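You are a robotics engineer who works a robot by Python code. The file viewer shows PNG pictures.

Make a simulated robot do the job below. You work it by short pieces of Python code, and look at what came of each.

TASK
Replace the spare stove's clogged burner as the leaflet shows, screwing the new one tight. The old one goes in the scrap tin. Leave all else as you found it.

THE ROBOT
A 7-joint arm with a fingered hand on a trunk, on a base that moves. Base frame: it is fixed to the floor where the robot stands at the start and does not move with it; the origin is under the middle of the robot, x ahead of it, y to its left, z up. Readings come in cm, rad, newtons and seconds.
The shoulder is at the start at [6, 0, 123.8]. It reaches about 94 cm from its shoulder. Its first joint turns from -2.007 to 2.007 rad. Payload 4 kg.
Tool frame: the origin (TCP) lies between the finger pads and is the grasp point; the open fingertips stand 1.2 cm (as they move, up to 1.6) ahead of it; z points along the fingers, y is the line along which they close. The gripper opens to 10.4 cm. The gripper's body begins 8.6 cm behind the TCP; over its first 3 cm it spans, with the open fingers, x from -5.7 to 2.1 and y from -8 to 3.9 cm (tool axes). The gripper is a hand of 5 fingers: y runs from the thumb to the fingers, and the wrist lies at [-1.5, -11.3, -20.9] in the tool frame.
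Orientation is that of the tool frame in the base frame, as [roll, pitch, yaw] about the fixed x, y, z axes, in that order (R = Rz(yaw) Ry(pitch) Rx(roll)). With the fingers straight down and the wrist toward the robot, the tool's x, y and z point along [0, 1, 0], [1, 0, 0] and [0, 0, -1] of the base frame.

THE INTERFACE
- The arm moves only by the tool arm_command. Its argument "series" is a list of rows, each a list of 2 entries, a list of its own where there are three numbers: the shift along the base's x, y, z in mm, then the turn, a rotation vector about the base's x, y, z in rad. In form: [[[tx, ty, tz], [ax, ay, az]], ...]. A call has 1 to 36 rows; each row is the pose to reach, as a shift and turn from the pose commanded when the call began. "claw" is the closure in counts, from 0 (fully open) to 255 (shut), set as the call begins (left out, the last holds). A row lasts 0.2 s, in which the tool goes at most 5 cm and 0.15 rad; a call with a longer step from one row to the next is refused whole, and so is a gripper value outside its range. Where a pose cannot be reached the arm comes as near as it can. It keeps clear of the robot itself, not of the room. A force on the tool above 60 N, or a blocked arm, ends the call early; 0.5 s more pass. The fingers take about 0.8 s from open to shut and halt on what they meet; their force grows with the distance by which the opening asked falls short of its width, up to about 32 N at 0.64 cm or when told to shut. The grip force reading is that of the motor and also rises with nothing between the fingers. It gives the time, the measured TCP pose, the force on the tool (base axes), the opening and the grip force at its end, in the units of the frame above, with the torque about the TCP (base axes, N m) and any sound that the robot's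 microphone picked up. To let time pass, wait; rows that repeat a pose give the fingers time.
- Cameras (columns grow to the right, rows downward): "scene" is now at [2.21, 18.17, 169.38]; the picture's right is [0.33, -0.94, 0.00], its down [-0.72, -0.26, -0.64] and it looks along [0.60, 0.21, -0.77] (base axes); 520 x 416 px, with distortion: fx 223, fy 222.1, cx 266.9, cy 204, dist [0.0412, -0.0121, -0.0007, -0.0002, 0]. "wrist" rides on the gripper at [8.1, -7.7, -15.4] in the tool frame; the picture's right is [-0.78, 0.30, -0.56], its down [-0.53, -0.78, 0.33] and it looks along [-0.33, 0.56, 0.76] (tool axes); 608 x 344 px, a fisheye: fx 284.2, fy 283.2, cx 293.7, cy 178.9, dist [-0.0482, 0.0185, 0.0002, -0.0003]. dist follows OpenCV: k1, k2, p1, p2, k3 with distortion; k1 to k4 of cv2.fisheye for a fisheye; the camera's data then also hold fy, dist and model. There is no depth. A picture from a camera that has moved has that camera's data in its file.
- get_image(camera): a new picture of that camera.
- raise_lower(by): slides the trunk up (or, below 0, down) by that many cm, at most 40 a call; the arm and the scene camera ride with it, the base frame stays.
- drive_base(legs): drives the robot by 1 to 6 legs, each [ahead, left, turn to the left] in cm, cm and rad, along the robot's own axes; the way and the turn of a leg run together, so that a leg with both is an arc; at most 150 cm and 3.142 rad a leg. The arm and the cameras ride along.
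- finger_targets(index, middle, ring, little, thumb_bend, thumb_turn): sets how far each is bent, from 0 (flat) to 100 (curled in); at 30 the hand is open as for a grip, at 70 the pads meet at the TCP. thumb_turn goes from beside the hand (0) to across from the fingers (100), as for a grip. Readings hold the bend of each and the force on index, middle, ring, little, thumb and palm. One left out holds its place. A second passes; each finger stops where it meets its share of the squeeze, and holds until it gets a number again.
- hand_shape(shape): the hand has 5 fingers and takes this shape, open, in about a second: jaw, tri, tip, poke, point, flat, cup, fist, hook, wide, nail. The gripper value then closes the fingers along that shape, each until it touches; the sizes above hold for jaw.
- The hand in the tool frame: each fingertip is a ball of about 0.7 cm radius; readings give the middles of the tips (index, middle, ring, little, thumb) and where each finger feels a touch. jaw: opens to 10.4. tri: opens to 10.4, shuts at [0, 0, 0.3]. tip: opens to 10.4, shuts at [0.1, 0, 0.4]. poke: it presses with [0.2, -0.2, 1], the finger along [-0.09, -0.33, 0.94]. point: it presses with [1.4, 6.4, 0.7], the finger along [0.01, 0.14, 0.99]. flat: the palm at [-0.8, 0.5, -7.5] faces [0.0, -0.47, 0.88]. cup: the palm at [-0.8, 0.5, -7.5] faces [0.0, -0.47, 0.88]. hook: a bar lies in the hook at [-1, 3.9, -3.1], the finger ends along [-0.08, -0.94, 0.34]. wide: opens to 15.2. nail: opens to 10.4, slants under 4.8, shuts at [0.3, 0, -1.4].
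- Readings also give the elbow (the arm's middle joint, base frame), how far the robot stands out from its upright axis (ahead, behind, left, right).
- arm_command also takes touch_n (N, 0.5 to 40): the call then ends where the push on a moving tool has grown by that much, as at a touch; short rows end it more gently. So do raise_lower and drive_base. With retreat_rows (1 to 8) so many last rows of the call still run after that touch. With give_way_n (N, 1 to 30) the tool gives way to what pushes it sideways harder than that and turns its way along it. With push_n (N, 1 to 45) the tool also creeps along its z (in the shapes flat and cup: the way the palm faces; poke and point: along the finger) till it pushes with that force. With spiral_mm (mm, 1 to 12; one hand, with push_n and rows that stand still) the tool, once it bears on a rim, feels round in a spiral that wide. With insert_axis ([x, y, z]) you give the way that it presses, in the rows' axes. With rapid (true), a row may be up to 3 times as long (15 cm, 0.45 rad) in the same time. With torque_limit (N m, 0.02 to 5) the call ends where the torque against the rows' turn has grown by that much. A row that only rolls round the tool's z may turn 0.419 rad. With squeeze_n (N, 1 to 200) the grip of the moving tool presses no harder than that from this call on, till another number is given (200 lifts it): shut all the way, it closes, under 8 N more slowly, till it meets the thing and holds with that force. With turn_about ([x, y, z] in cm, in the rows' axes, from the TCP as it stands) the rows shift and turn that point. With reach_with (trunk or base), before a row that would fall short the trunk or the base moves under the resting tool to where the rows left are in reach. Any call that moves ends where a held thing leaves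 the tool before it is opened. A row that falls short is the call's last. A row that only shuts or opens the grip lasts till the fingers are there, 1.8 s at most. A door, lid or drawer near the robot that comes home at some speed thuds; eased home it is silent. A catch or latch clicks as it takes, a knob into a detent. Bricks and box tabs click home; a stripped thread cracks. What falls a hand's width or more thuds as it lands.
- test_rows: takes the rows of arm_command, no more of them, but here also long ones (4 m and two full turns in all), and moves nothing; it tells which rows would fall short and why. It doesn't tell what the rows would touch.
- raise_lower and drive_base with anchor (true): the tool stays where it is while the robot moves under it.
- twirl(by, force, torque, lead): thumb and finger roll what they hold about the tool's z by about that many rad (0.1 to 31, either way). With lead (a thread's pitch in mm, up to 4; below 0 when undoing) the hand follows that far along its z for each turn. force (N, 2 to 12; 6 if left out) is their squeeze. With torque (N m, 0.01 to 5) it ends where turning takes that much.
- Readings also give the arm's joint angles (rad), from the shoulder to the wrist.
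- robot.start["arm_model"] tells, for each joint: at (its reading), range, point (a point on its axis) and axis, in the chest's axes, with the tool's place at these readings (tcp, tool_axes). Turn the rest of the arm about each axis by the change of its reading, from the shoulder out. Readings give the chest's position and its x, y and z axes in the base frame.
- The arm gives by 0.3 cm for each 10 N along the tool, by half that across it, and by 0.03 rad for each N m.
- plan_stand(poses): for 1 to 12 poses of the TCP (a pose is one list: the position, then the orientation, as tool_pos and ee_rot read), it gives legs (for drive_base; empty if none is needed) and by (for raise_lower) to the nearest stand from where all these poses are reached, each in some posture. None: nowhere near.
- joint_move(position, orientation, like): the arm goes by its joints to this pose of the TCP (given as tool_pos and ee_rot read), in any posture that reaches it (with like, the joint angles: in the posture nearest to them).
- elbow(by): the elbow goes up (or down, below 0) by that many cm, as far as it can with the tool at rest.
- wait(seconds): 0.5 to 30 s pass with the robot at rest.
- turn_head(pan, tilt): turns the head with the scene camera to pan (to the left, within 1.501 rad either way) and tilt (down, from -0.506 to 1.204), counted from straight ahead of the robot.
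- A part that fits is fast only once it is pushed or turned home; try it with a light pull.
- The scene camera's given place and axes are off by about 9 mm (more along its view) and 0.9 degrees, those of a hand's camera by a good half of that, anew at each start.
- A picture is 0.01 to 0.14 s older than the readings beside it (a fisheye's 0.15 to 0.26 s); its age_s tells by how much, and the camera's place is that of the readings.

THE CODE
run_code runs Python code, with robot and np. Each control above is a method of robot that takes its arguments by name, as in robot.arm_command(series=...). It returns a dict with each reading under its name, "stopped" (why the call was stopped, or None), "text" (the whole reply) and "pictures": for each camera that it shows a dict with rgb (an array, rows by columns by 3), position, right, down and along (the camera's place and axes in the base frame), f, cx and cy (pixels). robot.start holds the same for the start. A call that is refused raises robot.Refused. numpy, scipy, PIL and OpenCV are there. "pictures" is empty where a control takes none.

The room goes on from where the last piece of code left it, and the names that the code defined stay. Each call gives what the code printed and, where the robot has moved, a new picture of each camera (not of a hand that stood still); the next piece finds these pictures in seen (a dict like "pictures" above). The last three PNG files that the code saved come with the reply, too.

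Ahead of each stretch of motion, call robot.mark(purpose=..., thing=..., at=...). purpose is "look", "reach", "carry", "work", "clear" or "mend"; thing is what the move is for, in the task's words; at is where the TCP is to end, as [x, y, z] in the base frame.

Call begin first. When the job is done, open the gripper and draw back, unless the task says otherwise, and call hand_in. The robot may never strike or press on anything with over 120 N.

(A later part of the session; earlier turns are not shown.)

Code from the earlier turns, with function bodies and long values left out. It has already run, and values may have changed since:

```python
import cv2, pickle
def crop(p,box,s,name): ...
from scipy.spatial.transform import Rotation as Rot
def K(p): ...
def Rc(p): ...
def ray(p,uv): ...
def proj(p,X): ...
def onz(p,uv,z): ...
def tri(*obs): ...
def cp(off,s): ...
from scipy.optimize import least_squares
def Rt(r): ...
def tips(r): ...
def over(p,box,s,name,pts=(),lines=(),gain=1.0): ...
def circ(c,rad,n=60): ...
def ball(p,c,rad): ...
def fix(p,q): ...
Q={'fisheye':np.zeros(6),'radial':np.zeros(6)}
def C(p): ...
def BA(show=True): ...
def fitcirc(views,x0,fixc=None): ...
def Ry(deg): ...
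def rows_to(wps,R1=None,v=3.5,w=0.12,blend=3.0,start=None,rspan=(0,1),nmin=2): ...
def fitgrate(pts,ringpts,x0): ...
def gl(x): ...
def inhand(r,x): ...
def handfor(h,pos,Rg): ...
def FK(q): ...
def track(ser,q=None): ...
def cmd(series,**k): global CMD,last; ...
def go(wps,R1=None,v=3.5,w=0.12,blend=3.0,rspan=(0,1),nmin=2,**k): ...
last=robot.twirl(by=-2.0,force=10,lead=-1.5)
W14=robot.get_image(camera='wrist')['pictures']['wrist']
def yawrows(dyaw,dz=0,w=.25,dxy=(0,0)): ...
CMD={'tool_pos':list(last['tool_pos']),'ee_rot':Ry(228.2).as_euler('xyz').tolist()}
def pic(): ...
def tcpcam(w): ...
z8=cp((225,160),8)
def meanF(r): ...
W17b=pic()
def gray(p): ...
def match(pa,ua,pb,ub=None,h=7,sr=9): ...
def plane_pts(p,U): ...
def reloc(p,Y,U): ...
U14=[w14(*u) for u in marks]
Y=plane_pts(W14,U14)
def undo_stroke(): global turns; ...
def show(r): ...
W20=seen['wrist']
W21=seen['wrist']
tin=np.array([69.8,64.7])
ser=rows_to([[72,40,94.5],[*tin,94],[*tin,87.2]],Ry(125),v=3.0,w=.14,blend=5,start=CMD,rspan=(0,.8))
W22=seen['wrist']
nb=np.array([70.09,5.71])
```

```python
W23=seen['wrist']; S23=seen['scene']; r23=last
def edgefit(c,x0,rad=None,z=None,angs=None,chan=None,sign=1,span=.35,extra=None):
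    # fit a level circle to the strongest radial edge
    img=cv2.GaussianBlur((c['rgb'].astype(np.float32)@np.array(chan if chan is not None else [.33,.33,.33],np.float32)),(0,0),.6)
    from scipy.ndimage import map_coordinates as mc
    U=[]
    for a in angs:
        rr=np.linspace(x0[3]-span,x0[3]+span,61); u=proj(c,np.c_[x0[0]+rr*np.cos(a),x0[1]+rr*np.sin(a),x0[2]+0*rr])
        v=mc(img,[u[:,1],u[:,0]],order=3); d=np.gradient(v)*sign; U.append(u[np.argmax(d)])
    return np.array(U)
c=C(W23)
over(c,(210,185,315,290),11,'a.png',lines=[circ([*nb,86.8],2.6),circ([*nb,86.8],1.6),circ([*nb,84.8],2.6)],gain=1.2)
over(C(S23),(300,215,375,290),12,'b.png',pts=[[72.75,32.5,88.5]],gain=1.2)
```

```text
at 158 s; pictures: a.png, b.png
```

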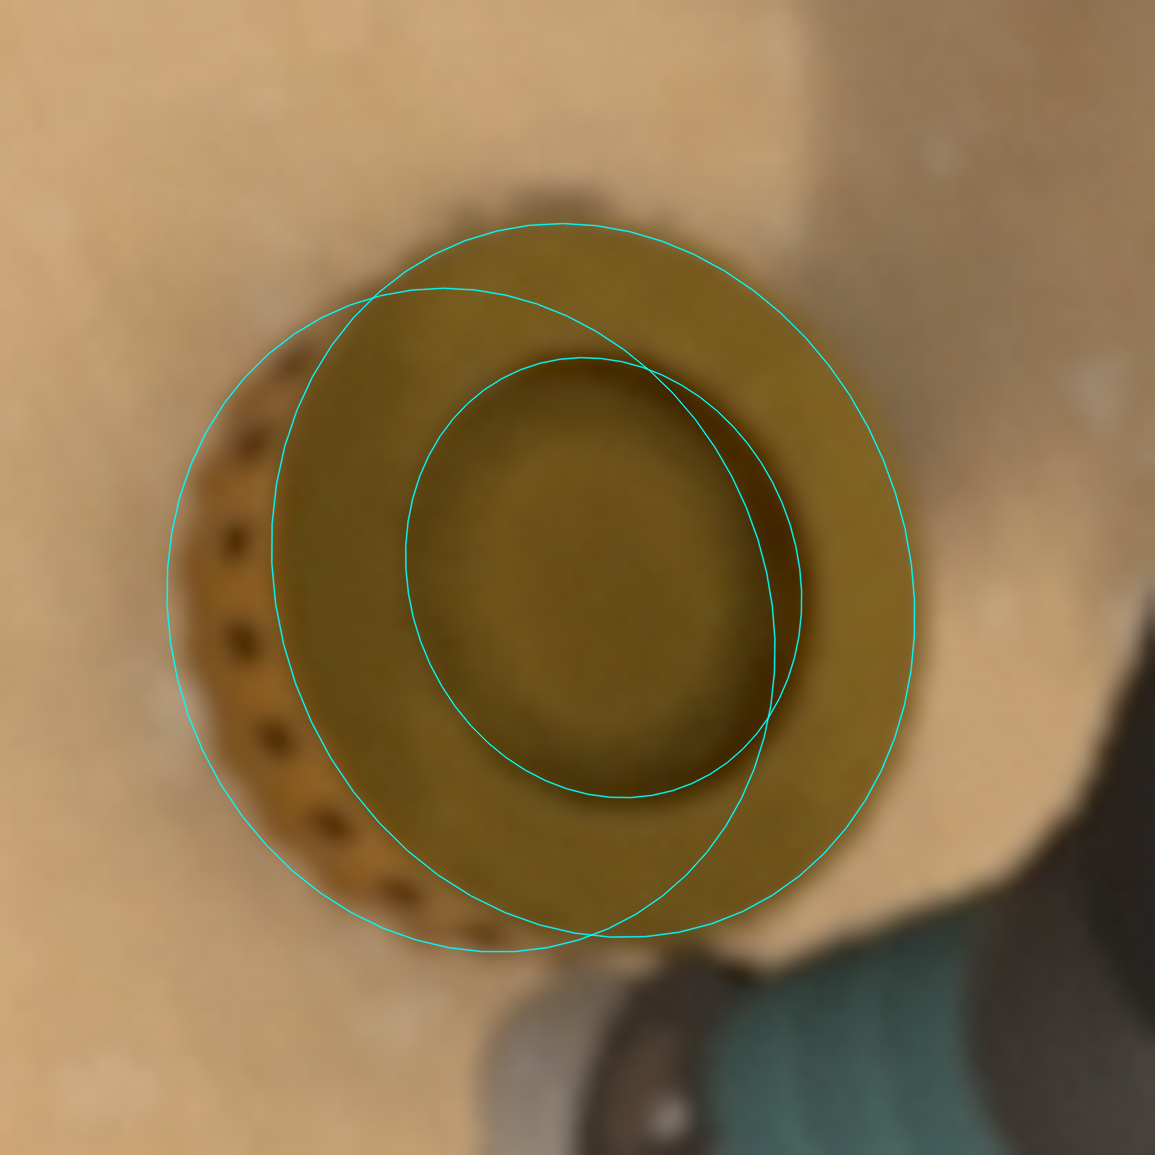

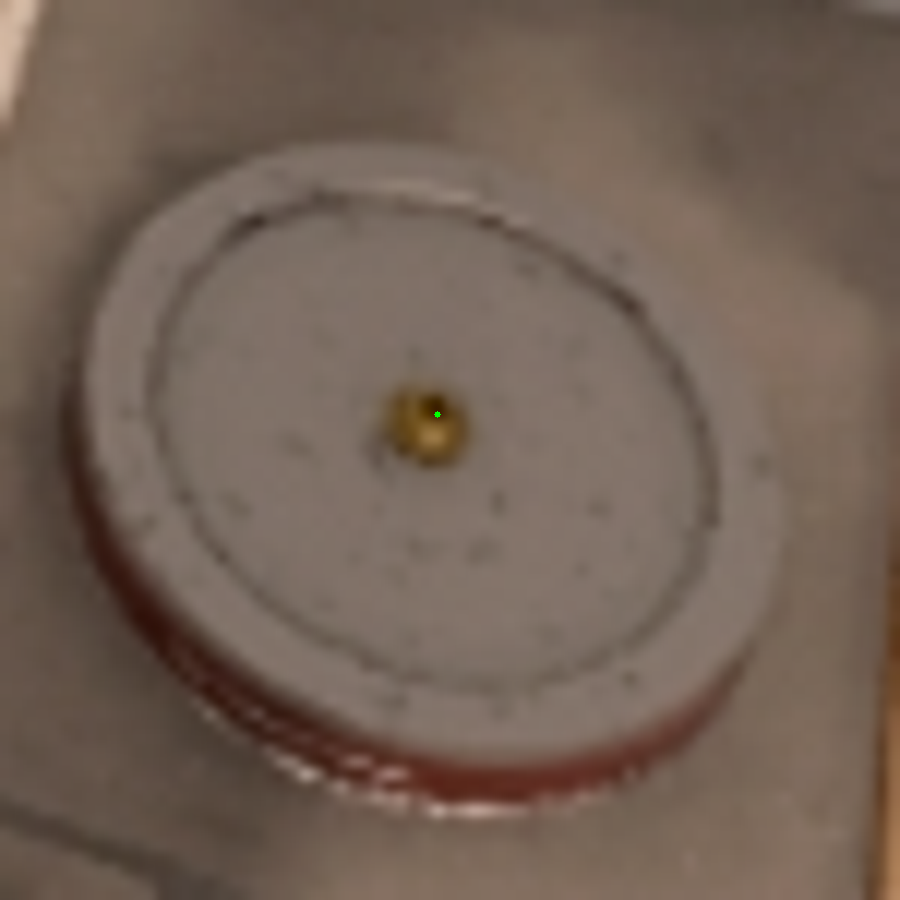

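```python
robot.mark(purpose='reach',thing='new burner',at=[70.12,5.66,86.3])
go([[70.12,5.58,86.3]],v=1.5)
W24a=pic()
cmd([[[0,0,0],[0,0,0]]],claw=255,squeeze_n=12)
```

```text
None 159.2 [70.26, 5.72, 86.22] [3.14, 0.0, 2.189] F [0.0, 0.1, 0.2] None T [-0.02, 0.0, -0.02] w 7.69 ff [0.0, 0.0, 0.1, 0.0, 0.0, 0.0] touch []
cmd [70.12  5.58 86.3 ] err [ 0.14  0.14 -0.08]
None 161.4 [70.25, 5.73, 86.17] [3.14, 0.0, 2.189] F [0.6, 0.5, -0.6] [-0.08, -0.02, 0.03] T [0.02, 0.03, -0.01] w 4.56 ff [12.0, 0.1, 0.0, 0.0, 12.0, 0.1] touch ['touch: [[-0.07, 2.17, 0.39], -, -, -, [0.07, -2.95, 0.31]]']
cmd [70.12  5.58 86.3 ] err [ 0.13  0.15 -0.13]
at 161 s; pictures: scene, wrist
```

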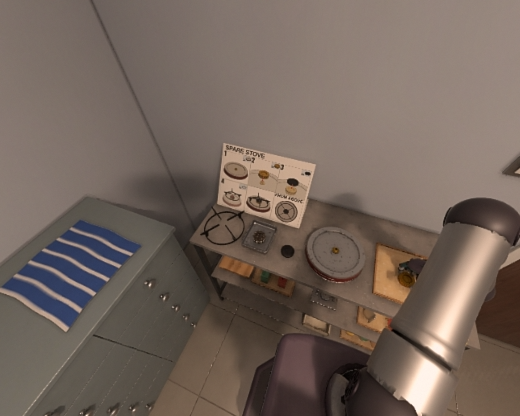

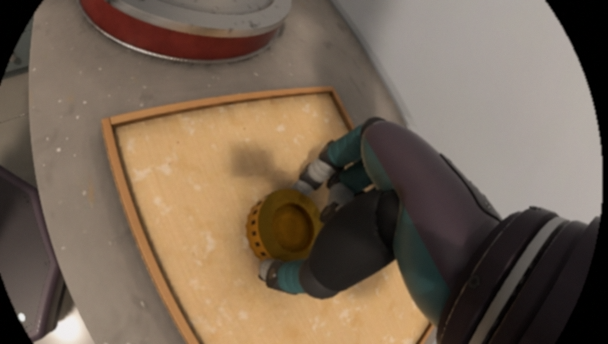

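```python
W24=seen['wrist']; r24=last
robot.mark(purpose='carry',thing='new burner',at=[72.5,32.8,89.9])
ser=rows_to([[70.12,5.6,94],[72.5,30,94],[72.5,32.8,92.0]],Ry(228.2),v=2.8,w=.14,blend=4,start=CMD,rspan=(0.1,.95))
print(robot.test_rows(series=ser)['text'].split('\n')[0])
cmd(ser)
```

```text
every row is in reach
None 166.5 [72.77, 33.15, 91.81] [-3.138, -0.003, -2.299] F [-0.2, -0.1, -2.0] None T [-0.03, 0.0, 0.03] w 4.53 ff [11.7, 0.0, 0.0, 0.0, 11.6, 0.0] touch ['touch: [[-0.19, 2.19, 0.38], -, -, -, [-0.02, -3.07, 0.35]]']
cmd [72.5 32.8 92. ] err [ 0.27  0.35 -0.19]
at 167 s; pictures: scene, wrist
```

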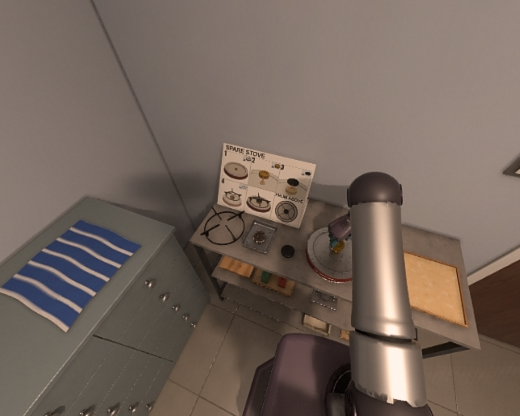

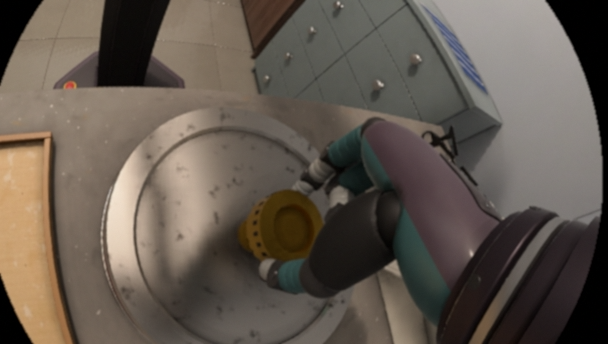

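```python
W25=seen['wrist']; r25=last
def relocM(p,ref=W14,U=U14,Yp=Y,sr=7):
    M=[match(ref,u,p,proj(C(p),y),sr=sr) for u,y in zip(U,Yp)]; ok=np.array([m[1]>.8 for m in M]); print('marks',ok.sum(),end=' ')
    return reloc(p,Yp[ok],np.array([m[0] for m in M])[ok])
c14=C(W14); c17=relocM(W17b); c25=relocM(W25); c21=relocM(W21); c20=relocM(W20)
prs=[((527,693),(567,280)),((665,665),(428,293)),((445,215),(566,778)),((720,393),(355,590)),((535,200),(658,745)),((597,738),(500,233))]
mid=np.array([(onz(c14,z8(*a),89.92)+onz(c17,z8(*b),89.99))/2 for a,b in prs]); print(mid.round(2),mid.mean(0))
axis=mid.mean(0)[:2]
zt=91.81+.5
over(c25,(225,165,340,280),9,'a.png',lines=[circ([*axis,zt],2.6),circ([*axis,zt],1.6),circ([*axis,zt-1.8],2.6),circ([*axis,87.5],1.4)],gain=1.5)
over(c25,(225,165,340,280),9,'b.png',gain=1.8)
over(c17,(225,165,340,280),9,'c.png',lines=[circ([*axis,89.99],2.6),circ([*axis,89.99],1.6),circ([*axis,89.99-1.8],2.6)],gain=1.5)
```

```text
marks 13 reloc [-0.071 -0.057 -0.009  0.001  0.     0.002] 1.8
marks 10 reloc [-0.092 -0.139  0.168 -0.002  0.    -0.001] 2.6
marks 13 reloc [-0.175 -0.13   0.079 -0.003 -0.     0.001] 0.9
marks 13 reloc [-0.057 -0.077  0.101 -0.003  0.001  0.002] 0.6
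[[72.77 32.47 89.96]
 [72.78 32.48 89.96]
 [72.76 32.01 89.96]
 [72.8  32.49 89.96]
 [72.76 32.99 89.96]
 [72.78 32.47 89.96]] [72.77599323 32.48507135 89.955     ]
at 167 s; pictures: a.png, b.png, c.png
```

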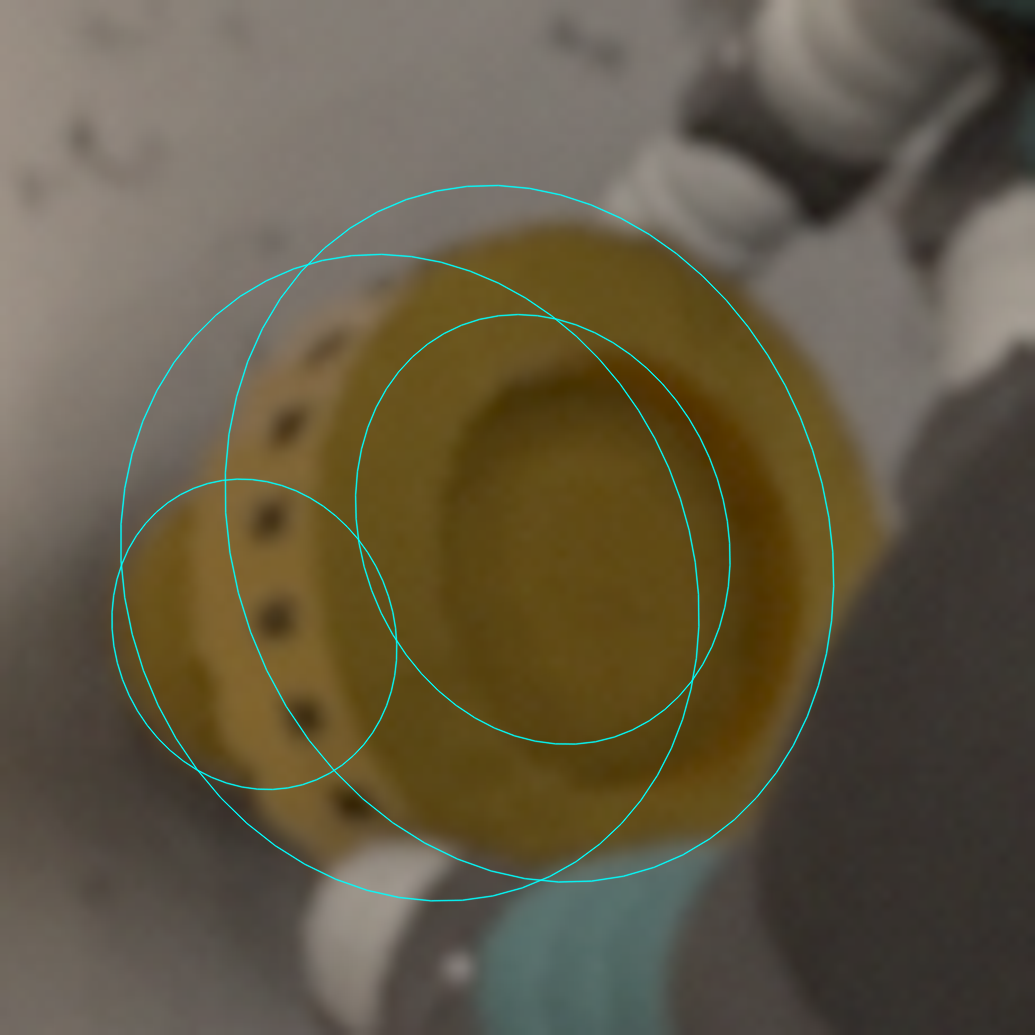

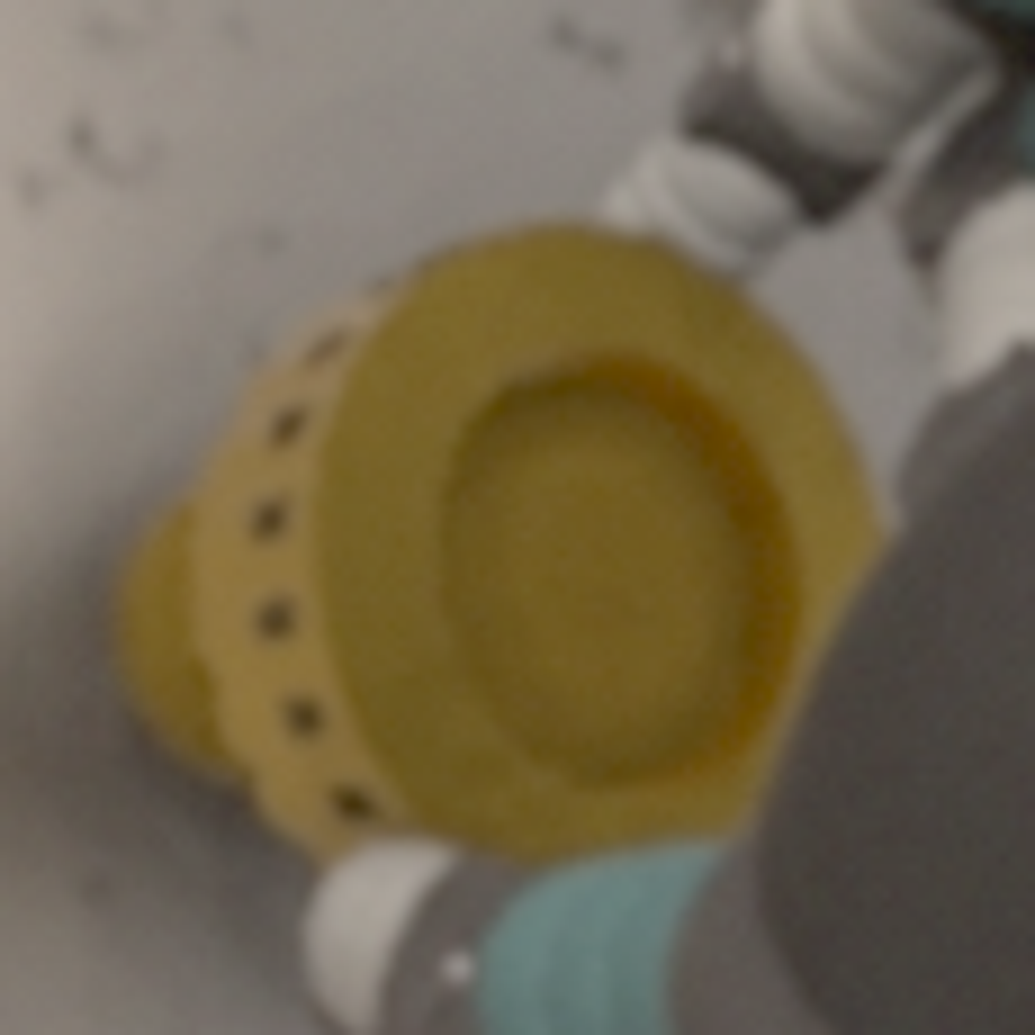

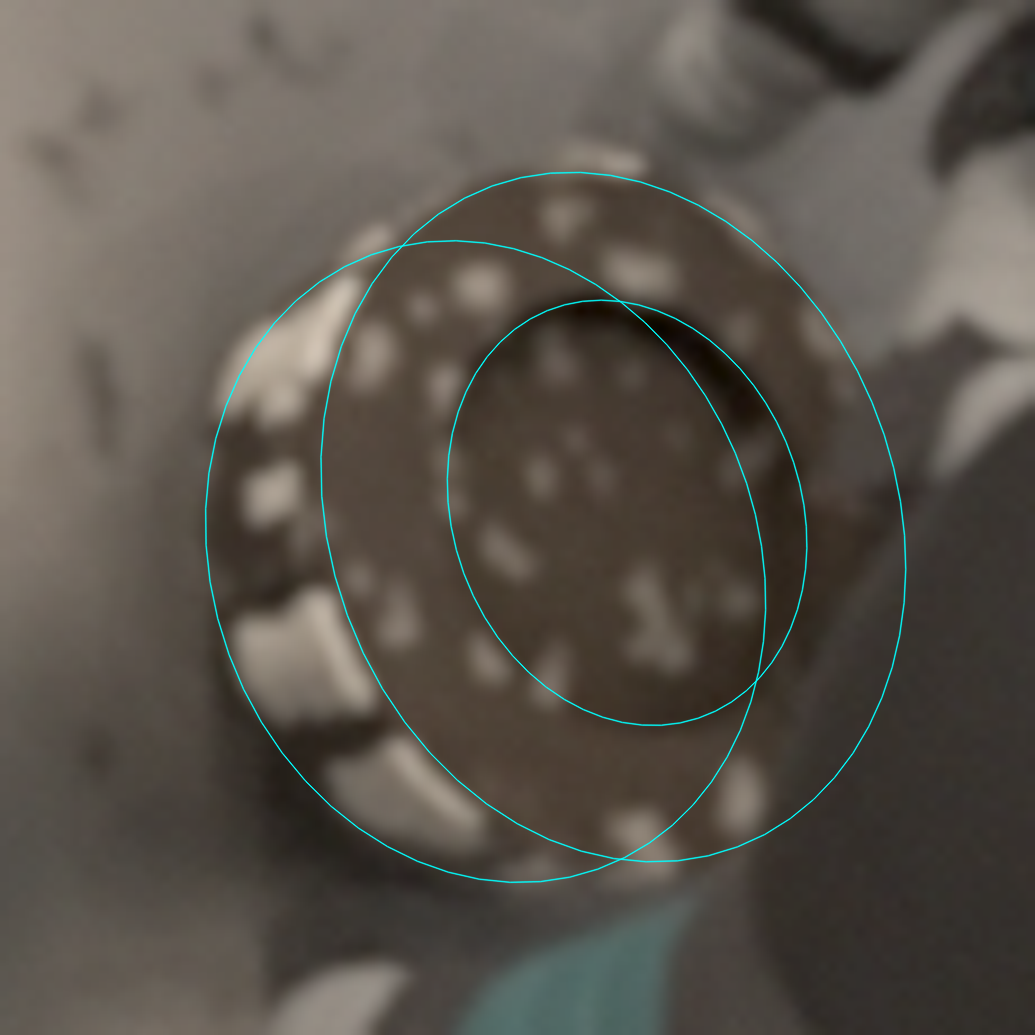

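```python
z9=cp((225,165),9)
inn=np.array([z9(*u) for u in[(440,540),(600,355),(800,600),(630,785),(480,415),(720,400),(490,700),(760,730),(780,500)]])
out=np.array([z9(*u) for u in[(318,500),(345,380),(440,258),(560,222),(740,288),(850,440),(345,700),(420,820),(800,355)]])
def fitb(c,inn,out,x0,tilt=False,zfix=None):
    def res(x):
        R=Rot.from_rotvec([x[3],x[4],0]) if tilt else Rot.identity(); o=[]
        ctr=np.r_[x[:2],x[2] if zfix is None else zfix]
        for U,rad in((inn,1.6),(out,2.6)):
            V=proj(c,ctr+R.apply(circ([0,0,0],rad,720)))
            o+=[np.min(np.linalg.norm(V-u,axis=1)) for u in U]
        return np.r_[o,1e-3*(x-x0)]
    s=least_squares(res,x0); print(s.x.round(3),np.abs(s.fun).max().round(2)); return s.x
x0=np.array([73,33,92.3,0,0.])
fitb(c25,inn,out,x0); fitb(c25,inn,out,x0,tilt=True); fitb(c25,inn,out,x0,zfix=92.35)
print(tcpcam(fix(c25,-Q['fisheye']))[0],tcpcam(W25)[0],last['tool_pos'])
for u in[(325,347),(288,424),(268,519),(274,620),(302,717),(352,803)]: print(match(W25,z9(*u),W24,h=4,sr=3)[0]-z9(*u))
print(match(W25,z9(740,430),W24,h=6,sr=3)[0]-z9(740,430))
over(C(W24),(225,165,340,280),9,'a.png',lines=[circ([70.0,5.55,86.75],2.6),circ([70.0,5.55,86.75],1.6)],gain=1.5)
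```

```text
[73.211 32.978 92.39   0.     0.   ] 1.1
[ 7.3241e+01  3.2754e+01  9.2703e+01 -5.2000e-02  2.8000e-02] 0.78
[73.208 33.006 92.3    0.     0.   ] 1.01
[72.77913121 33.03525387 91.91217722] [72.92266079 32.99679494 92.05605375] [72.77, 33.15, 91.81]
[-2.  -0.6]
[-2.  -0.2]
[-1.8 -0.2]
[-1.8 -0.4]
[-1.4 -0.4]
[-1.  -0.2]
[-0.4 -1.2]
at 167 s; pictures: a.png
```

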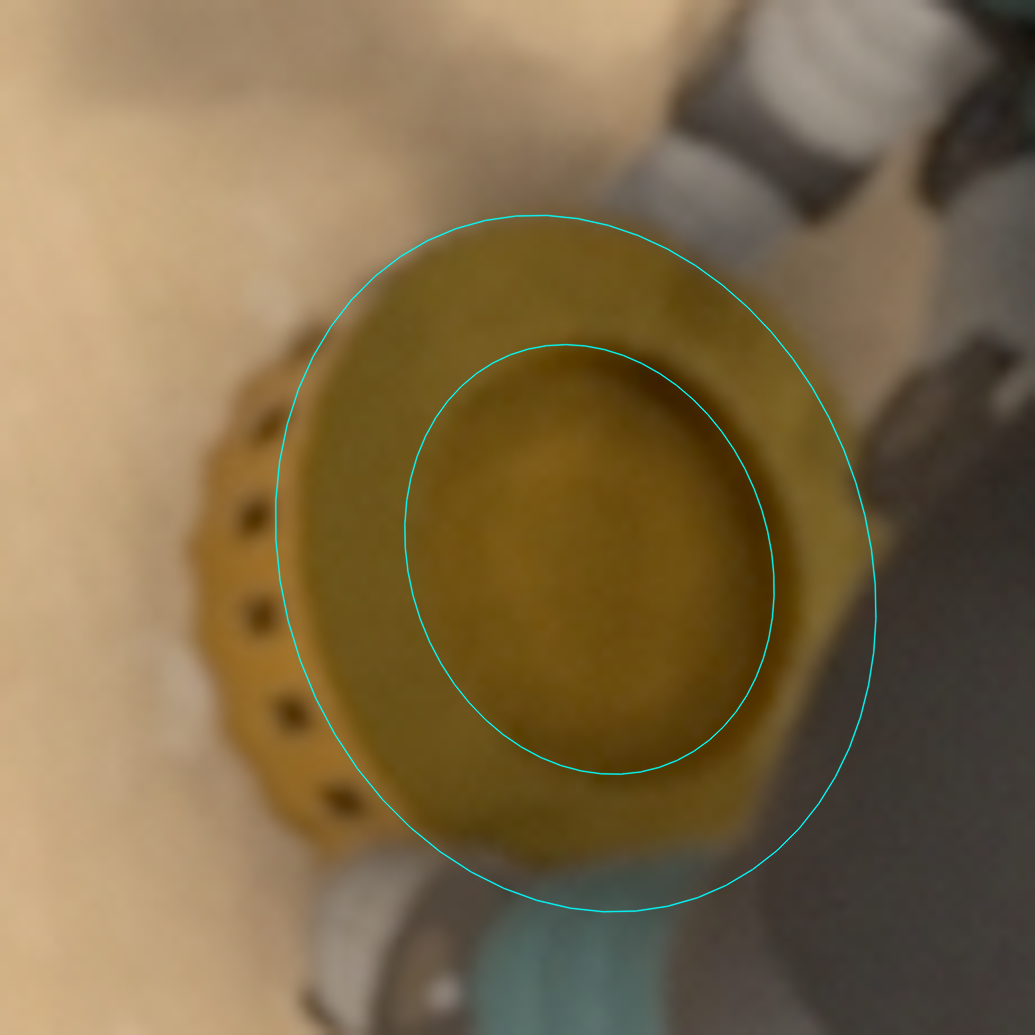

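```python
def fitb2(c,inn,out,x0,ytool,zfix=None,tilt=None):
    def res(x):
        R=Rot.from_rotvec(np.array(ytool)*(x[3] if tilt is None else tilt)); o=[]
        ctr=np.r_[x[:2],x[2] if zfix is None else zfix]
        for U,rad in((inn,1.6),(out,2.56)):
            V=proj(c,ctr+R.apply(circ([0,0,0],rad,720)))
            o+=[np.min(np.linalg.norm(V-u,axis=1)) for u in U]
        return np.r_[o,1e-3*(x-x0)]
    s=least_squares(res,x0); print(s.x.round(3),np.abs(s.fun).max().round(2),s.cost.round(2)); return s.x
yt=Rt(r25)[:,1]
x0=np.array([73.2,33,92.3,0.01])
fitb2(c25,inn,out,x0,yt); fitb2(c25,inn,out,x0,yt,zfix=92.45); fitb2(c25,inn,out,x0,yt,zfix=92.45,tilt=.055)
# the same burner while it stood level on the tray, as a check of height in the hand
inn24=np.array([z9(*u) for u in[(590,338),(700,385),(770,480),(797,600),(760,725),(640,785)]])
out24=np.array([z9(*u) for u in[(298,500),(325,380),(430,255),(550,218),(740,280),(845,420),(330,700),(410,820)]])
xx=fitb2(C(W24),inn24,out24,np.array([70,5.6,86.7,0.]),yt,tilt=0)
p,R=tcpcam(W24); print(R.inv().apply(xx[:3]-p))
xx=fitb2(C(W24),inn24,out24,np.array([70,5.6,86.7,0.]),Rt(r24)[:,1])
```

```text
[7.3235e+01 3.2692e+01 9.2775e+01 5.7000e-02] 0.53 1.09
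[7.3202e+01 3.2923e+01 9.2300e+01 1.4000e-02] 0.94 2.55
[7.3199e+01 3.2914e+01 9.2300e+01 1.0000e-02] 1.14 3.77
[69.813  5.489 87.213  0.   ] 0.72 0.82
[ 0.10359424 -0.63509272 -0.99012853]
[6.9767e+01 5.4940e+00 8.7271e+01 1.9000e-02] 0.61 0.66
at 167 s; pictures: none, as the robot has not moved
```

```python
Rlev=Rot.from_rotvec(-.055*yt)*Rot.from_euler('xyz',CMD['ee_rot'])
robot.mark(purpose='carry',thing='new burner',at=[72.35,32.6,89.8])
go([np.array(CMD['tool_pos'])+[-.40,-.42,-1.1]],Rlev,v=.5)
W26=pic(); r26=last; c26=relocM(W26)
print(tcpcam(fix(c26,-Q['fisheye']))[0])
for u in[(288,424),(274,620),(352,803)]: print(match(W25,z9(*u),W26,h=4,sr=3)[0]-z9(*u))
R25=Rot.from_matrix(Rc(c25)); R26=Rot.from_matrix(Rc(c26))
Bcam=R25.inv().apply(np.array([73.2,32.92,92.45])-c25['position']); ncam=R25.inv().apply(Rot.from_rotvec(.055*yt).apply([0,0,1]))
print('burner',c26['position']+R26.apply(Bcam),R26.apply(ncam),'axis',axis)
```

```text
None 167.7 [72.08, 32.59, 90.79] [-3.138, 0.049, -2.299] F [-0.4, 0.3, -1.5] None T [-0.01, 0.04, 0.0] w 4.51 ff [11.9, 0.0, 0.1, 0.0, 11.9, 0.1] touch ['touch: [[-0.14, 2.28, 0.44], -, -, -, [-0.01, -2.95, 0.34]]']
cmd [72.1  32.38 90.9 ] err [-0.02  0.21 -0.11]
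marks 12 reloc [ 0.226  0.043 -0.188  0.002 -0.002  0.002] 0.7
[72.38217409 32.49158433 90.99896775]
[0.6 0.2]
[0.6 0.2]
[0.6 0.2]
burner [72.78750868 32.35554806 91.54381181] [0.00816986 0.00313057 0.99996173] axis [72.77599323 32.48507135]
at 168 s; pictures: scene, wrist
```

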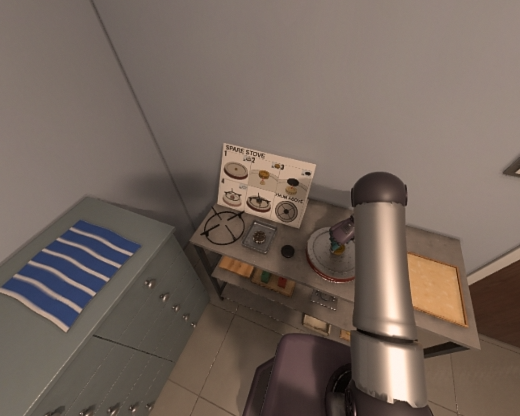

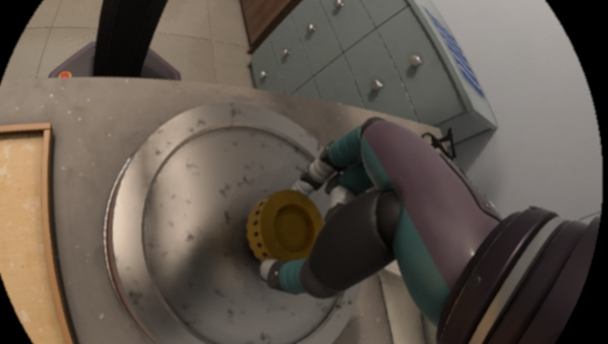

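```python
def burner_now():
    p=pic(); c=relocM(p); R=Rot.from_matrix(Rc(c))
    print([(match(W25,z9(*u),p,h=4,sr=5)[0]-z9(*u)).round(1).tolist() for u in[(288,424),(274,620),(352,803),(740,430)]])
    print('burner',(c['position']+R.apply(Bcam)).round(2),R.apply(ncam).round(3),'axis',axis.round(2),'tcp',tcpcam(fix(c,-Q['fisheye']))[0].round(2)); return p,c
go([np.array(CMD['tool_pos'])+[0,.09,-.3],np.array(CMD['tool_pos'])+[0,.09,-1.7]],v=.3,touch_n=4)
W27,c27=burner_now()
```

```text
stopped in row 8: the force on the tool changed by as much as was asked; the commanded pose now lies on the row's line, as far along as the tool got 169.7 [72.22, 32.65, 89.82] [-3.139, 0.052, -2.299] F [0.4, -1.7, 0.7] None T [0.04, 0.0, -0.01] w 4.53 ff [11.6, 0.1, 0.0, 0.0, 12.4, 0.0] touch ['touch: [[-0.1, 2.18, 0.38], -, -, -, [-0.02, -2.96, 0.33]]']
stopped in row 8: the force on the tool changed by as much as was asked; the commanded pose now lies on the row's line, as far along as the tool got
cmd [72.22 32.65 89.82] err [0. 0. 0.]
marks 12 reloc [-0.051 -0.051  0.056  0.     0.003 -0.001] 0.9
[[0.4, 0.2], [0.6, 0.2], [0.8, 0.4], [0.0, -1.0]]
burner [72.73 32.38 90.35] [ 0.002 -0.002  1.   ] axis [72.78 32.49] tcp [72.33 32.51 89.81]
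at 170 s; pictures: scene, wrist
```

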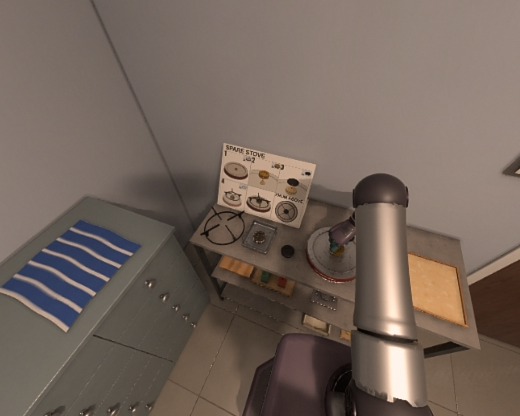

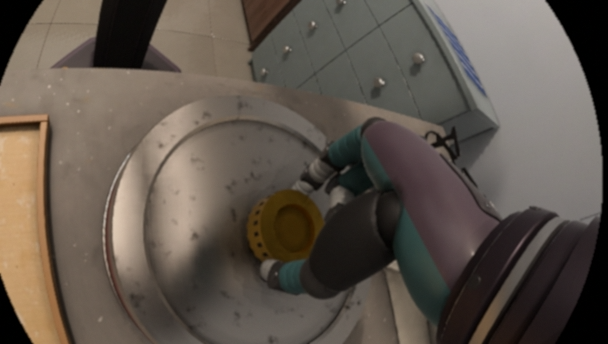

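```python
robot.mark(purpose='work',thing='new burner',at=[73.1,32.4,89.7])
ser=yawrows(-np.pi,dz=-.07,w=.15)
cmd(ser,turn_about=[.42,-.13,0],push_n=3,torque_limit=.25)
```

```text
None 175.3 [73.16, 32.43, 89.84] [-3.138, 0.053, 0.848] F [0.4, 1.9, 1.2] None T [0.0, -0.01, 0.04] w 4.42 ff [11.8, 0.0, 0.0, 0.0, 11.4, 0.0] touch ['touch: [[-0.05, 2.24, 0.4], -, -, -, [0.16, -3.01, 0.35]]']
cmd [73.16 32.43 89.84] err [0. 0. 0.]
at 175 s; pictures: scene, wrist
```

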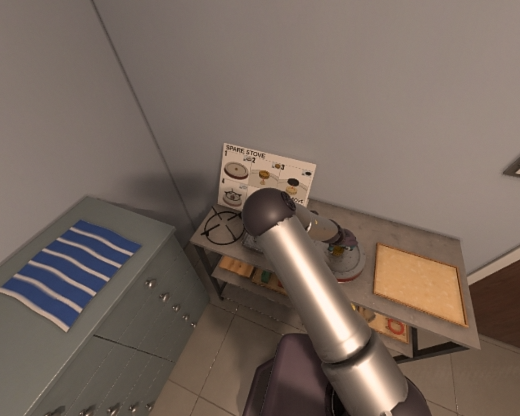

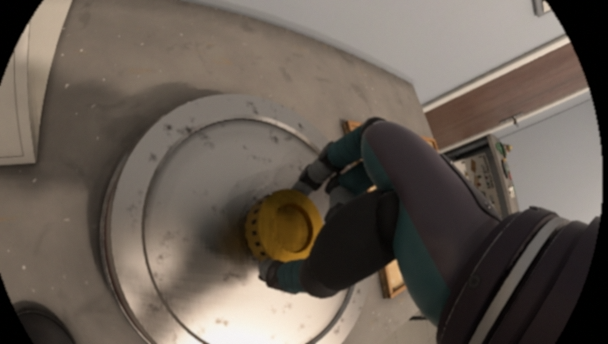

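```python
tin_turns=.5
def back_stroke(z,yaw=228.2):
    cmd([[[0,0,0],[0,0,0]]],claw=72)
    R0=Rot.from_euler('xyz',CMD['ee_rot']); y0=R0.as_euler('xyz')[2]; dy=(np.radians(yaw)-y0)%(2*np.pi)
    base=yawrows(dy,dz=z-CMD['tool_pos'][2],w=.25,dxy=np.array([72.72,32.6])-CMD['tool_pos'][:2])
    lev=(Ry(np.degrees(y0))*R0.inv()).as_rotvec(); ser=[]
    for s in base:
        f=s[1][2]/dy; R=Rot.from_rotvec(s[1])*Rot.from_rotvec(lev*f); ser.append([s[0],R.as_rotvec().round(4).tolist()])
    cmd(ser)
robot.mark(purpose='work',thing='new burner',at=[72.72,32.6,89.6])
back_stroke(89.7)
W28=pic(); c28=relocM(W28)
over(c28,(225,165,340,280),9,'a.png',lines=[circ([*axis,90.27],2.6),circ([*axis,90.27],1.6)],gain=1.5)
```

```text
None 177.2 [73.18, 32.4, 89.87] [-3.138, 0.056, 0.847] F [0.1, 0.2, 0.3] [0.2, 0.41, 0.18] T [-0.01, 0.01, 0.04] w 7.71 ff [0.1, 0.1, 0.0, 0.0, 0.1, 0.0] touch []
cmd [73.16 32.43 89.84] err [ 0.02 -0.03  0.03]
None 180.9 [72.77, 32.58, 89.61] [3.133, 0.003, -2.303] F [-0.2, -1.1, 0.3] None T [-0.02, -0.04, -0.02] w 7.71 ff [0.0, 0.0, 0.1, 0.0, 0.0, 0.0] touch []
cmd [72.72 32.6  89.7 ] err [ 0.05 -0.02 -0.09]
marks 13 reloc [-0.226 -0.329  0.15  -0.016  0.01   0.019] 1.3
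at 181 s; pictures: scene, wrist, a.png
```

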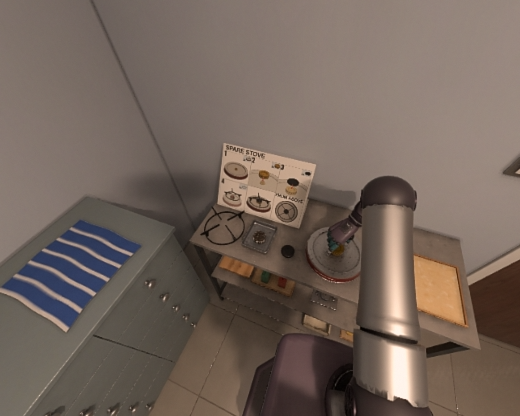

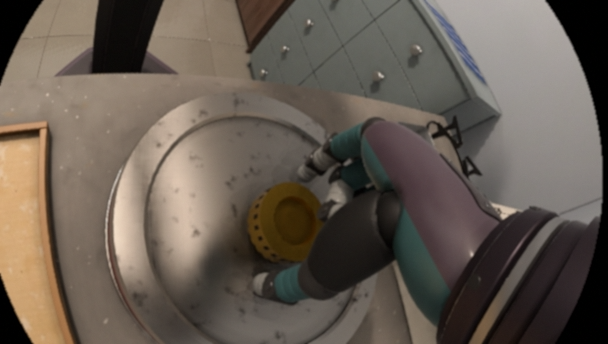

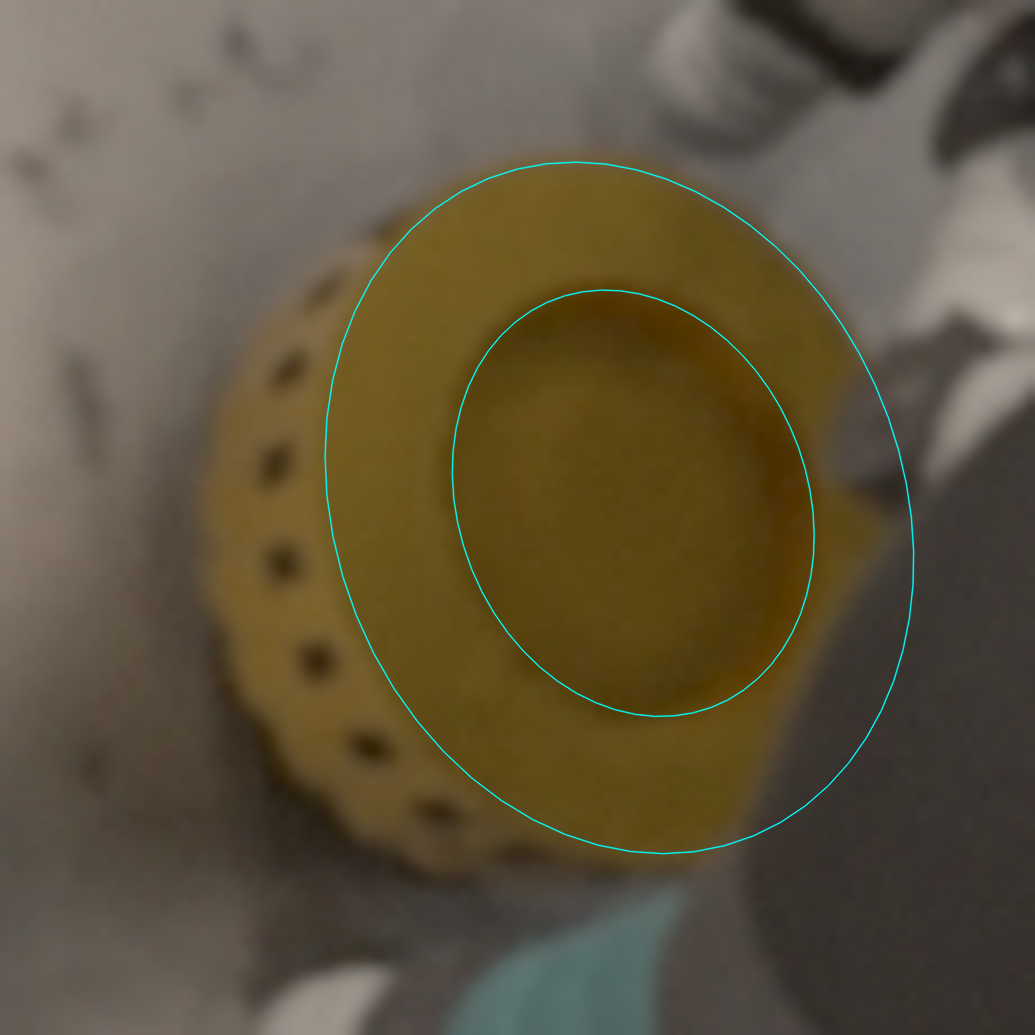

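```python
def in_stroke(sq=12,w=.17,tl=.2):
    global tin_turns
    cmd([[[0,0,0],[0,0,0]]],claw=255,squeeze_n=sq)
    y0=last['ee_rot'][2]
    ser=yawrows(-np.pi,dz=-.17,w=w,dxy=(0,-.04))
    cmd(ser+[ser[-1]]*2,torque_limit=tl)
    tin_turns+=((y0-last['ee_rot'][2])%(2*np.pi))/2/np.pi; print('TURNS',round(tin_turns,2))
robot.mark(purpose='work',thing='new burner',at=[72.72,32.56,89.4])
for i in range(4):
    in_stroke()
    if last['stopped']: break
    back_stroke(89.75-.15*tin_turns)
W29=pic(); c29=relocM(W29)
over(c29,(225,165,340,280),9,'a.png',lines=[circ([*axis,90.27],2.6),circ([*axis,90.27],1.6)],gain=1.5)
```

```text
None 182.9 [72.74, 32.57, 89.56] [3.133, 0.002, -2.303] F [-0.5, 0.3, -0.6] [-0.18, 0.13, 0.14] T [0.04, 0.04, 0.03] w 4.75 ff [10.4, 0.0, 0.0, 0.1, 9.8, 0.0] touch ['touch: [[-0.04, 2.66, 0.44], -, -, -, [0.04, -2.57, 0.33]]']
cmd [72.72 32.6  89.7 ] err [ 0.02 -0.03 -0.14]
None 188.2 [72.67, 32.55, 89.46] [3.141, -0.001, 0.841] F [3.2, 0.9, 1.3] [2.35, 0.21, 1.1] T [-0.01, 0.01, 0.03] w 4.55 ff [12.9, 0.0, 0.0, 0.0, 10.5, 0.1] touch ['touch: [[-0.09, 2.59, 0.45], -, -, -, [0.22, -2.59, 0.29]]']
cmd [72.72 32.56 89.53] err [-0.05 -0.01 -0.07]
TURNS 1.0
None 189.6 [72.57, 32.53, 89.51] [-3.14, 0.001, 0.843] F [0.0, 0.8, -0.2] [0.67, 0.03, 0.35] T [-0.01, -0.03, 0.0] w 7.91 ff [0.0, 0.0, 0.0, 0.0, 0.0, 0.1] touch []
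cmd [72.72 32.56 89.53] err [-0.15 -0.03 -0.02]
None 193.4 [72.61, 32.54, 89.43] [3.139, 0.0, -2.302] F [0.2, 0.1, -0.5] None T [0.03, 0.03, -0.01] w 7.91 ff [0.0, 0.0, 0.0, 0.0, 0.1, 0.0] touch []
cmd [72.72 32.6  89.6 ] err [-0.11 -0.06 -0.17]
None 196.5 [72.56, 32.63, 89.47] [3.139, 0.0, -2.304] F [-1.0, 1.0, 0.1] [-0.22, 0.33, 0.03] T [0.03, 0.06, 0.0] w 4.57 ff [12.4, 0.0, 0.1, 0.1, 10.6, 0.1] touch ['touch: [[-0.01, 2.48, 0.43], -, -, -, [0.01, -2.68, 0.35]]']
cmd [72.72 32.6  89.6 ] err [-0.16  0.03 -0.13]
None 201.7 [72.57, 32.52, 89.41] [3.14, -0.006, 0.836] F [3.9, 1.2, 0.6] [4.29, 0.79, 0.63] T [-0.01, 0.02, 0.08] w 4.6 ff [13.4, 0.1, 0.1, 0.1, 10.3, 0.0] touch ['touch: [[-0.06, 2.62, 0.37], -, -, -, [0.08, -2.61, 0.3]]']
cmd [72.72 32.56 89.43] err [-0.15 -0.04 -0.02]
TURNS 1.5
None 204.1 [72.76, 32.51, 89.39] [3.138, -0.008, 0.832] F [0.5, 0.6, -0.6] [0.27, -0.04, -0.18] T [-0.03, 0.02, 0.0] w 7.5 ff [0.1, 0.0, 0.0, 0.1, 0.0, 0.0] touch []
cmd [72.72 32.56 89.43] err [ 0.04 -0.05 -0.04]
None 207.8 [72.75, 32.46, 89.41] [3.137, 0.004, -2.304] F [0.8, 0.1, 0.1] None T [-0.01, -0.03, 0.0] w 7.5 ff [0.0, 0.0, 0.0, 0.0, 0.0, 0.0] touch []
cmd [72.72 32.6  89.52] err [ 0.03 -0.14 -0.11]
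None 209.7 [72.75, 32.52, 89.36] [3.137, 0.004, -2.304] F [0.7, 0.9, 0.8] [-0.11, 0.09, 0.04] T [0.01, 0.03, -0.04] w 4.73 ff [10.8, 0.0, 0.0, 0.0, 10.0, 0.1] touch ['touch: [[-0.02, 2.7, 0.4], -, -, -, [0.06, -2.57, 0.32]]']
cmd [72.72 32.6  89.52] err [ 0.03 -0.08 -0.16]
None 214.9 [72.64, 32.46, 89.35] [3.138, 0.0, 0.833] F [1.2, 1.4, 0.3] [1.95, 2.43, 0.32] T [-0.01, 0.02, -0.02] w 4.63 ff [11.4, 0.1, 0.0, 0.0, 11.6, 0.0] touch ['touch: [[0.09, 2.64, 0.39], -, -, -, [0.07, -2.53, 0.31]]']
cmd [72.72 32.56 89.35] err [-0.08 -0.1  -0.  ]
TURNS 2.0
None 216.4 [72.59, 32.41, 89.37] [3.135, 0.003, 0.838] F [0.5, 0.2, -0.2] [0.41, 0.65, 0.6] T [0.01, 0.01, -0.01] w 7.53 ff [0.0, 0.1, 0.1, 0.0, 0.0, 0.0] touch []
cmd [72.72 32.56 89.35] err [-0.13 -0.15  0.02]
None 220.2 [72.74, 32.69, 89.5] [3.136, 0.002, -2.304] F [0.4, 0.6, 0.0] None T [0.0, -0.01, 0.01] w 7.53 ff [0.1, 0.0, 0.0, 0.0, 0.1, 0.0] touch []
cmd [72.72 32.6  89.45] err [0.02 0.09 0.05]
None 222.3 [72.81, 32.51, 89.39] [3.136, 0.002, -2.306] F [0.0, 0.0, 0.3] [-0.13, -0.06, -0.03] T [-0.02, 0.0, 0.05] w 4.69 ff [10.2, 0.0, 0.0, 0.0, 10.7, 0.1] touch ['touch: [[0.03, 2.53, 0.39], -, -, -, [0.07, -2.56, 0.26]]']
cmd [72.72 32.6  89.45] err [ 0.09 -0.09 -0.06]
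None 227.5 [72.69, 32.52, 89.04] [3.14, 0.001, 0.84] F [0.4, 1.4, 2.5] [0.86, 0.82, 1.68] T [-0.01, 0.01, 0.05] w 4.58 ff [11.7, 0.1, 0.1, 0.0, 12.2, 0.1] touch ['touch: [[0.03, 2.75, 0.43], -, -, -, [0.26, -2.5, 0.36]]']
cmd [72.72 32.56 89.28] err [-0.03 -0.04 -0.24]
TURNS 2.5
None 229.0 [72.66, 32.52, 89.14] [-3.141, 0.001, 0.84] F [-0.5, -0.7, -1.0] [0.16, 0.28, 0.64] T [-0.02, 0.02, 0.0] w 7.76 ff [0.0, 0.1, 0.0, 0.0, 0.1, 0.0] touch []
cmd [72.72 32.56 89.28] err [-0.06 -0.04 -0.14]
None 232.7 [72.67, 32.46, 89.17] [3.137, 0.006, -2.299] F [0.2, 0.4, 0.1] None T [0.02, 0.0, -0.01] w 7.77 ff [0.1, 0.0, 0.0, 0.1, 0.0, 0.0] touch []
cmd [72.72 32.6  89.37] err [-0.05 -0.14 -0.2 ]
marks 13 reloc [-0.09  -0.017  0.145 -0.006  0.005  0.013] 1.0
at 233 s; pictures: scene, wrist, a.png
```

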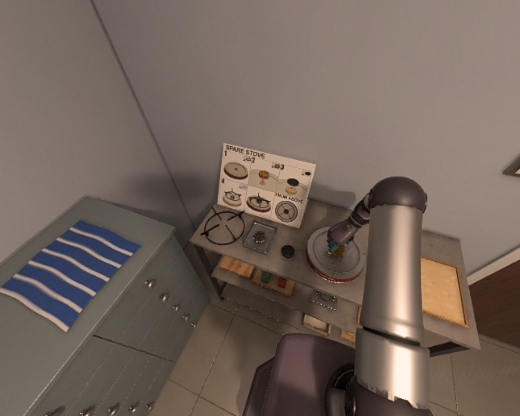

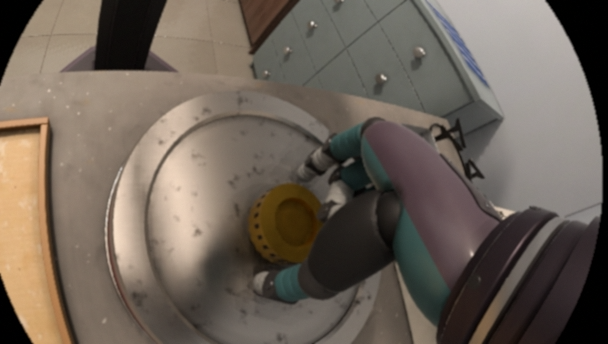

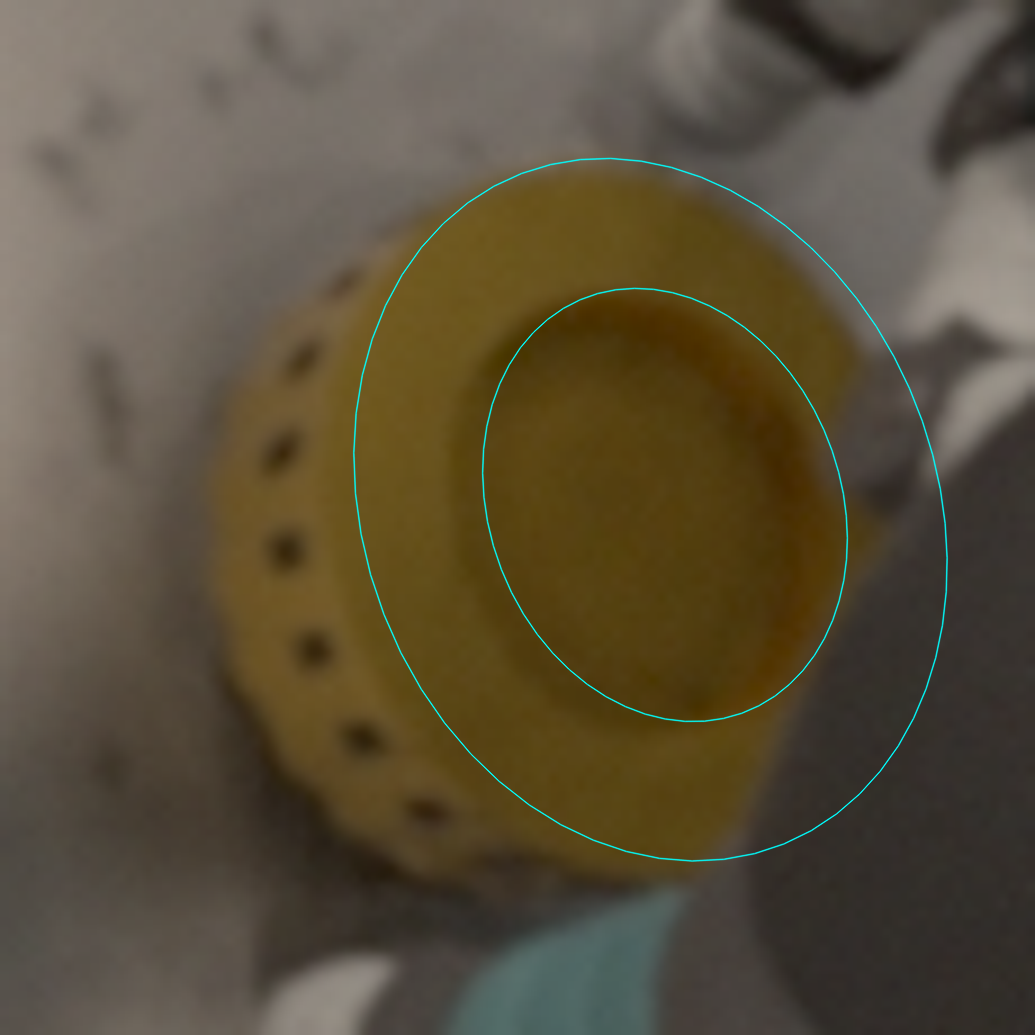

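```python
robot.mark(purpose='work',thing='new burner',at=[72.72,32.56,89.2])
cmd([[[0,0,0],[0,0,0]]],claw=255,squeeze_n=22)
y0=last['ee_rot'][2]
ser=yawrows(-3.5,dz=-.12,w=.12,dxy=(.03,0))[:36]
print(len(ser),ser[-1])
cmd(ser,torque_limit=.25)
tin_turns+=((y0-last['ee_rot'][2])%(2*np.pi))/2/np.pi; print('TURNS',round(tin_turns,2))
```

```text
None 234.8 [72.71, 32.52, 89.07] [3.137, 0.006, -2.301] F [-0.2, -0.3, 0.3] [0.0, 0.01, 0.01] T [-0.02, 0.01, 0.08] w 4.5 ff [20.3, 0.0, 0.0, 0.0, 20.0, 0.0] touch ['touch: [[-0.12, 2.52, 0.41], -, -, -, [-0.04, -2.6, 0.35]]']
cmd [72.72 32.6  89.37] err [-0.01 -0.08 -0.3 ]
35 [[np.float64(0.3), np.float64(0.0), np.float64(-1.2)], [0, 0, np.float64(-3.5)]]
stopped in row 30: the torque grew by the amount asked; the commanded pose is now the measured one 241.5 [72.81, 32.6, 89.11] [3.139, 0.0, 0.926] F [0.7, 0.5, -0.5] None T [0.01, -0.01, 0.19] w 4.16 ff [21.1, 0.0, 0.0, 0.1, 21.3, 0.0] touch ['touch: [[-0.01, 2.63, 0.4], -, -, -, [0.06, -2.66, 0.32]]']
stopped in row 30: the torque grew by the amount asked; the commanded pose is now the measured one
cmd [72.81 32.6  89.11] err [0. 0. 0.]
TURNS 2.99
at 241 s; pictures: scene, wrist
```

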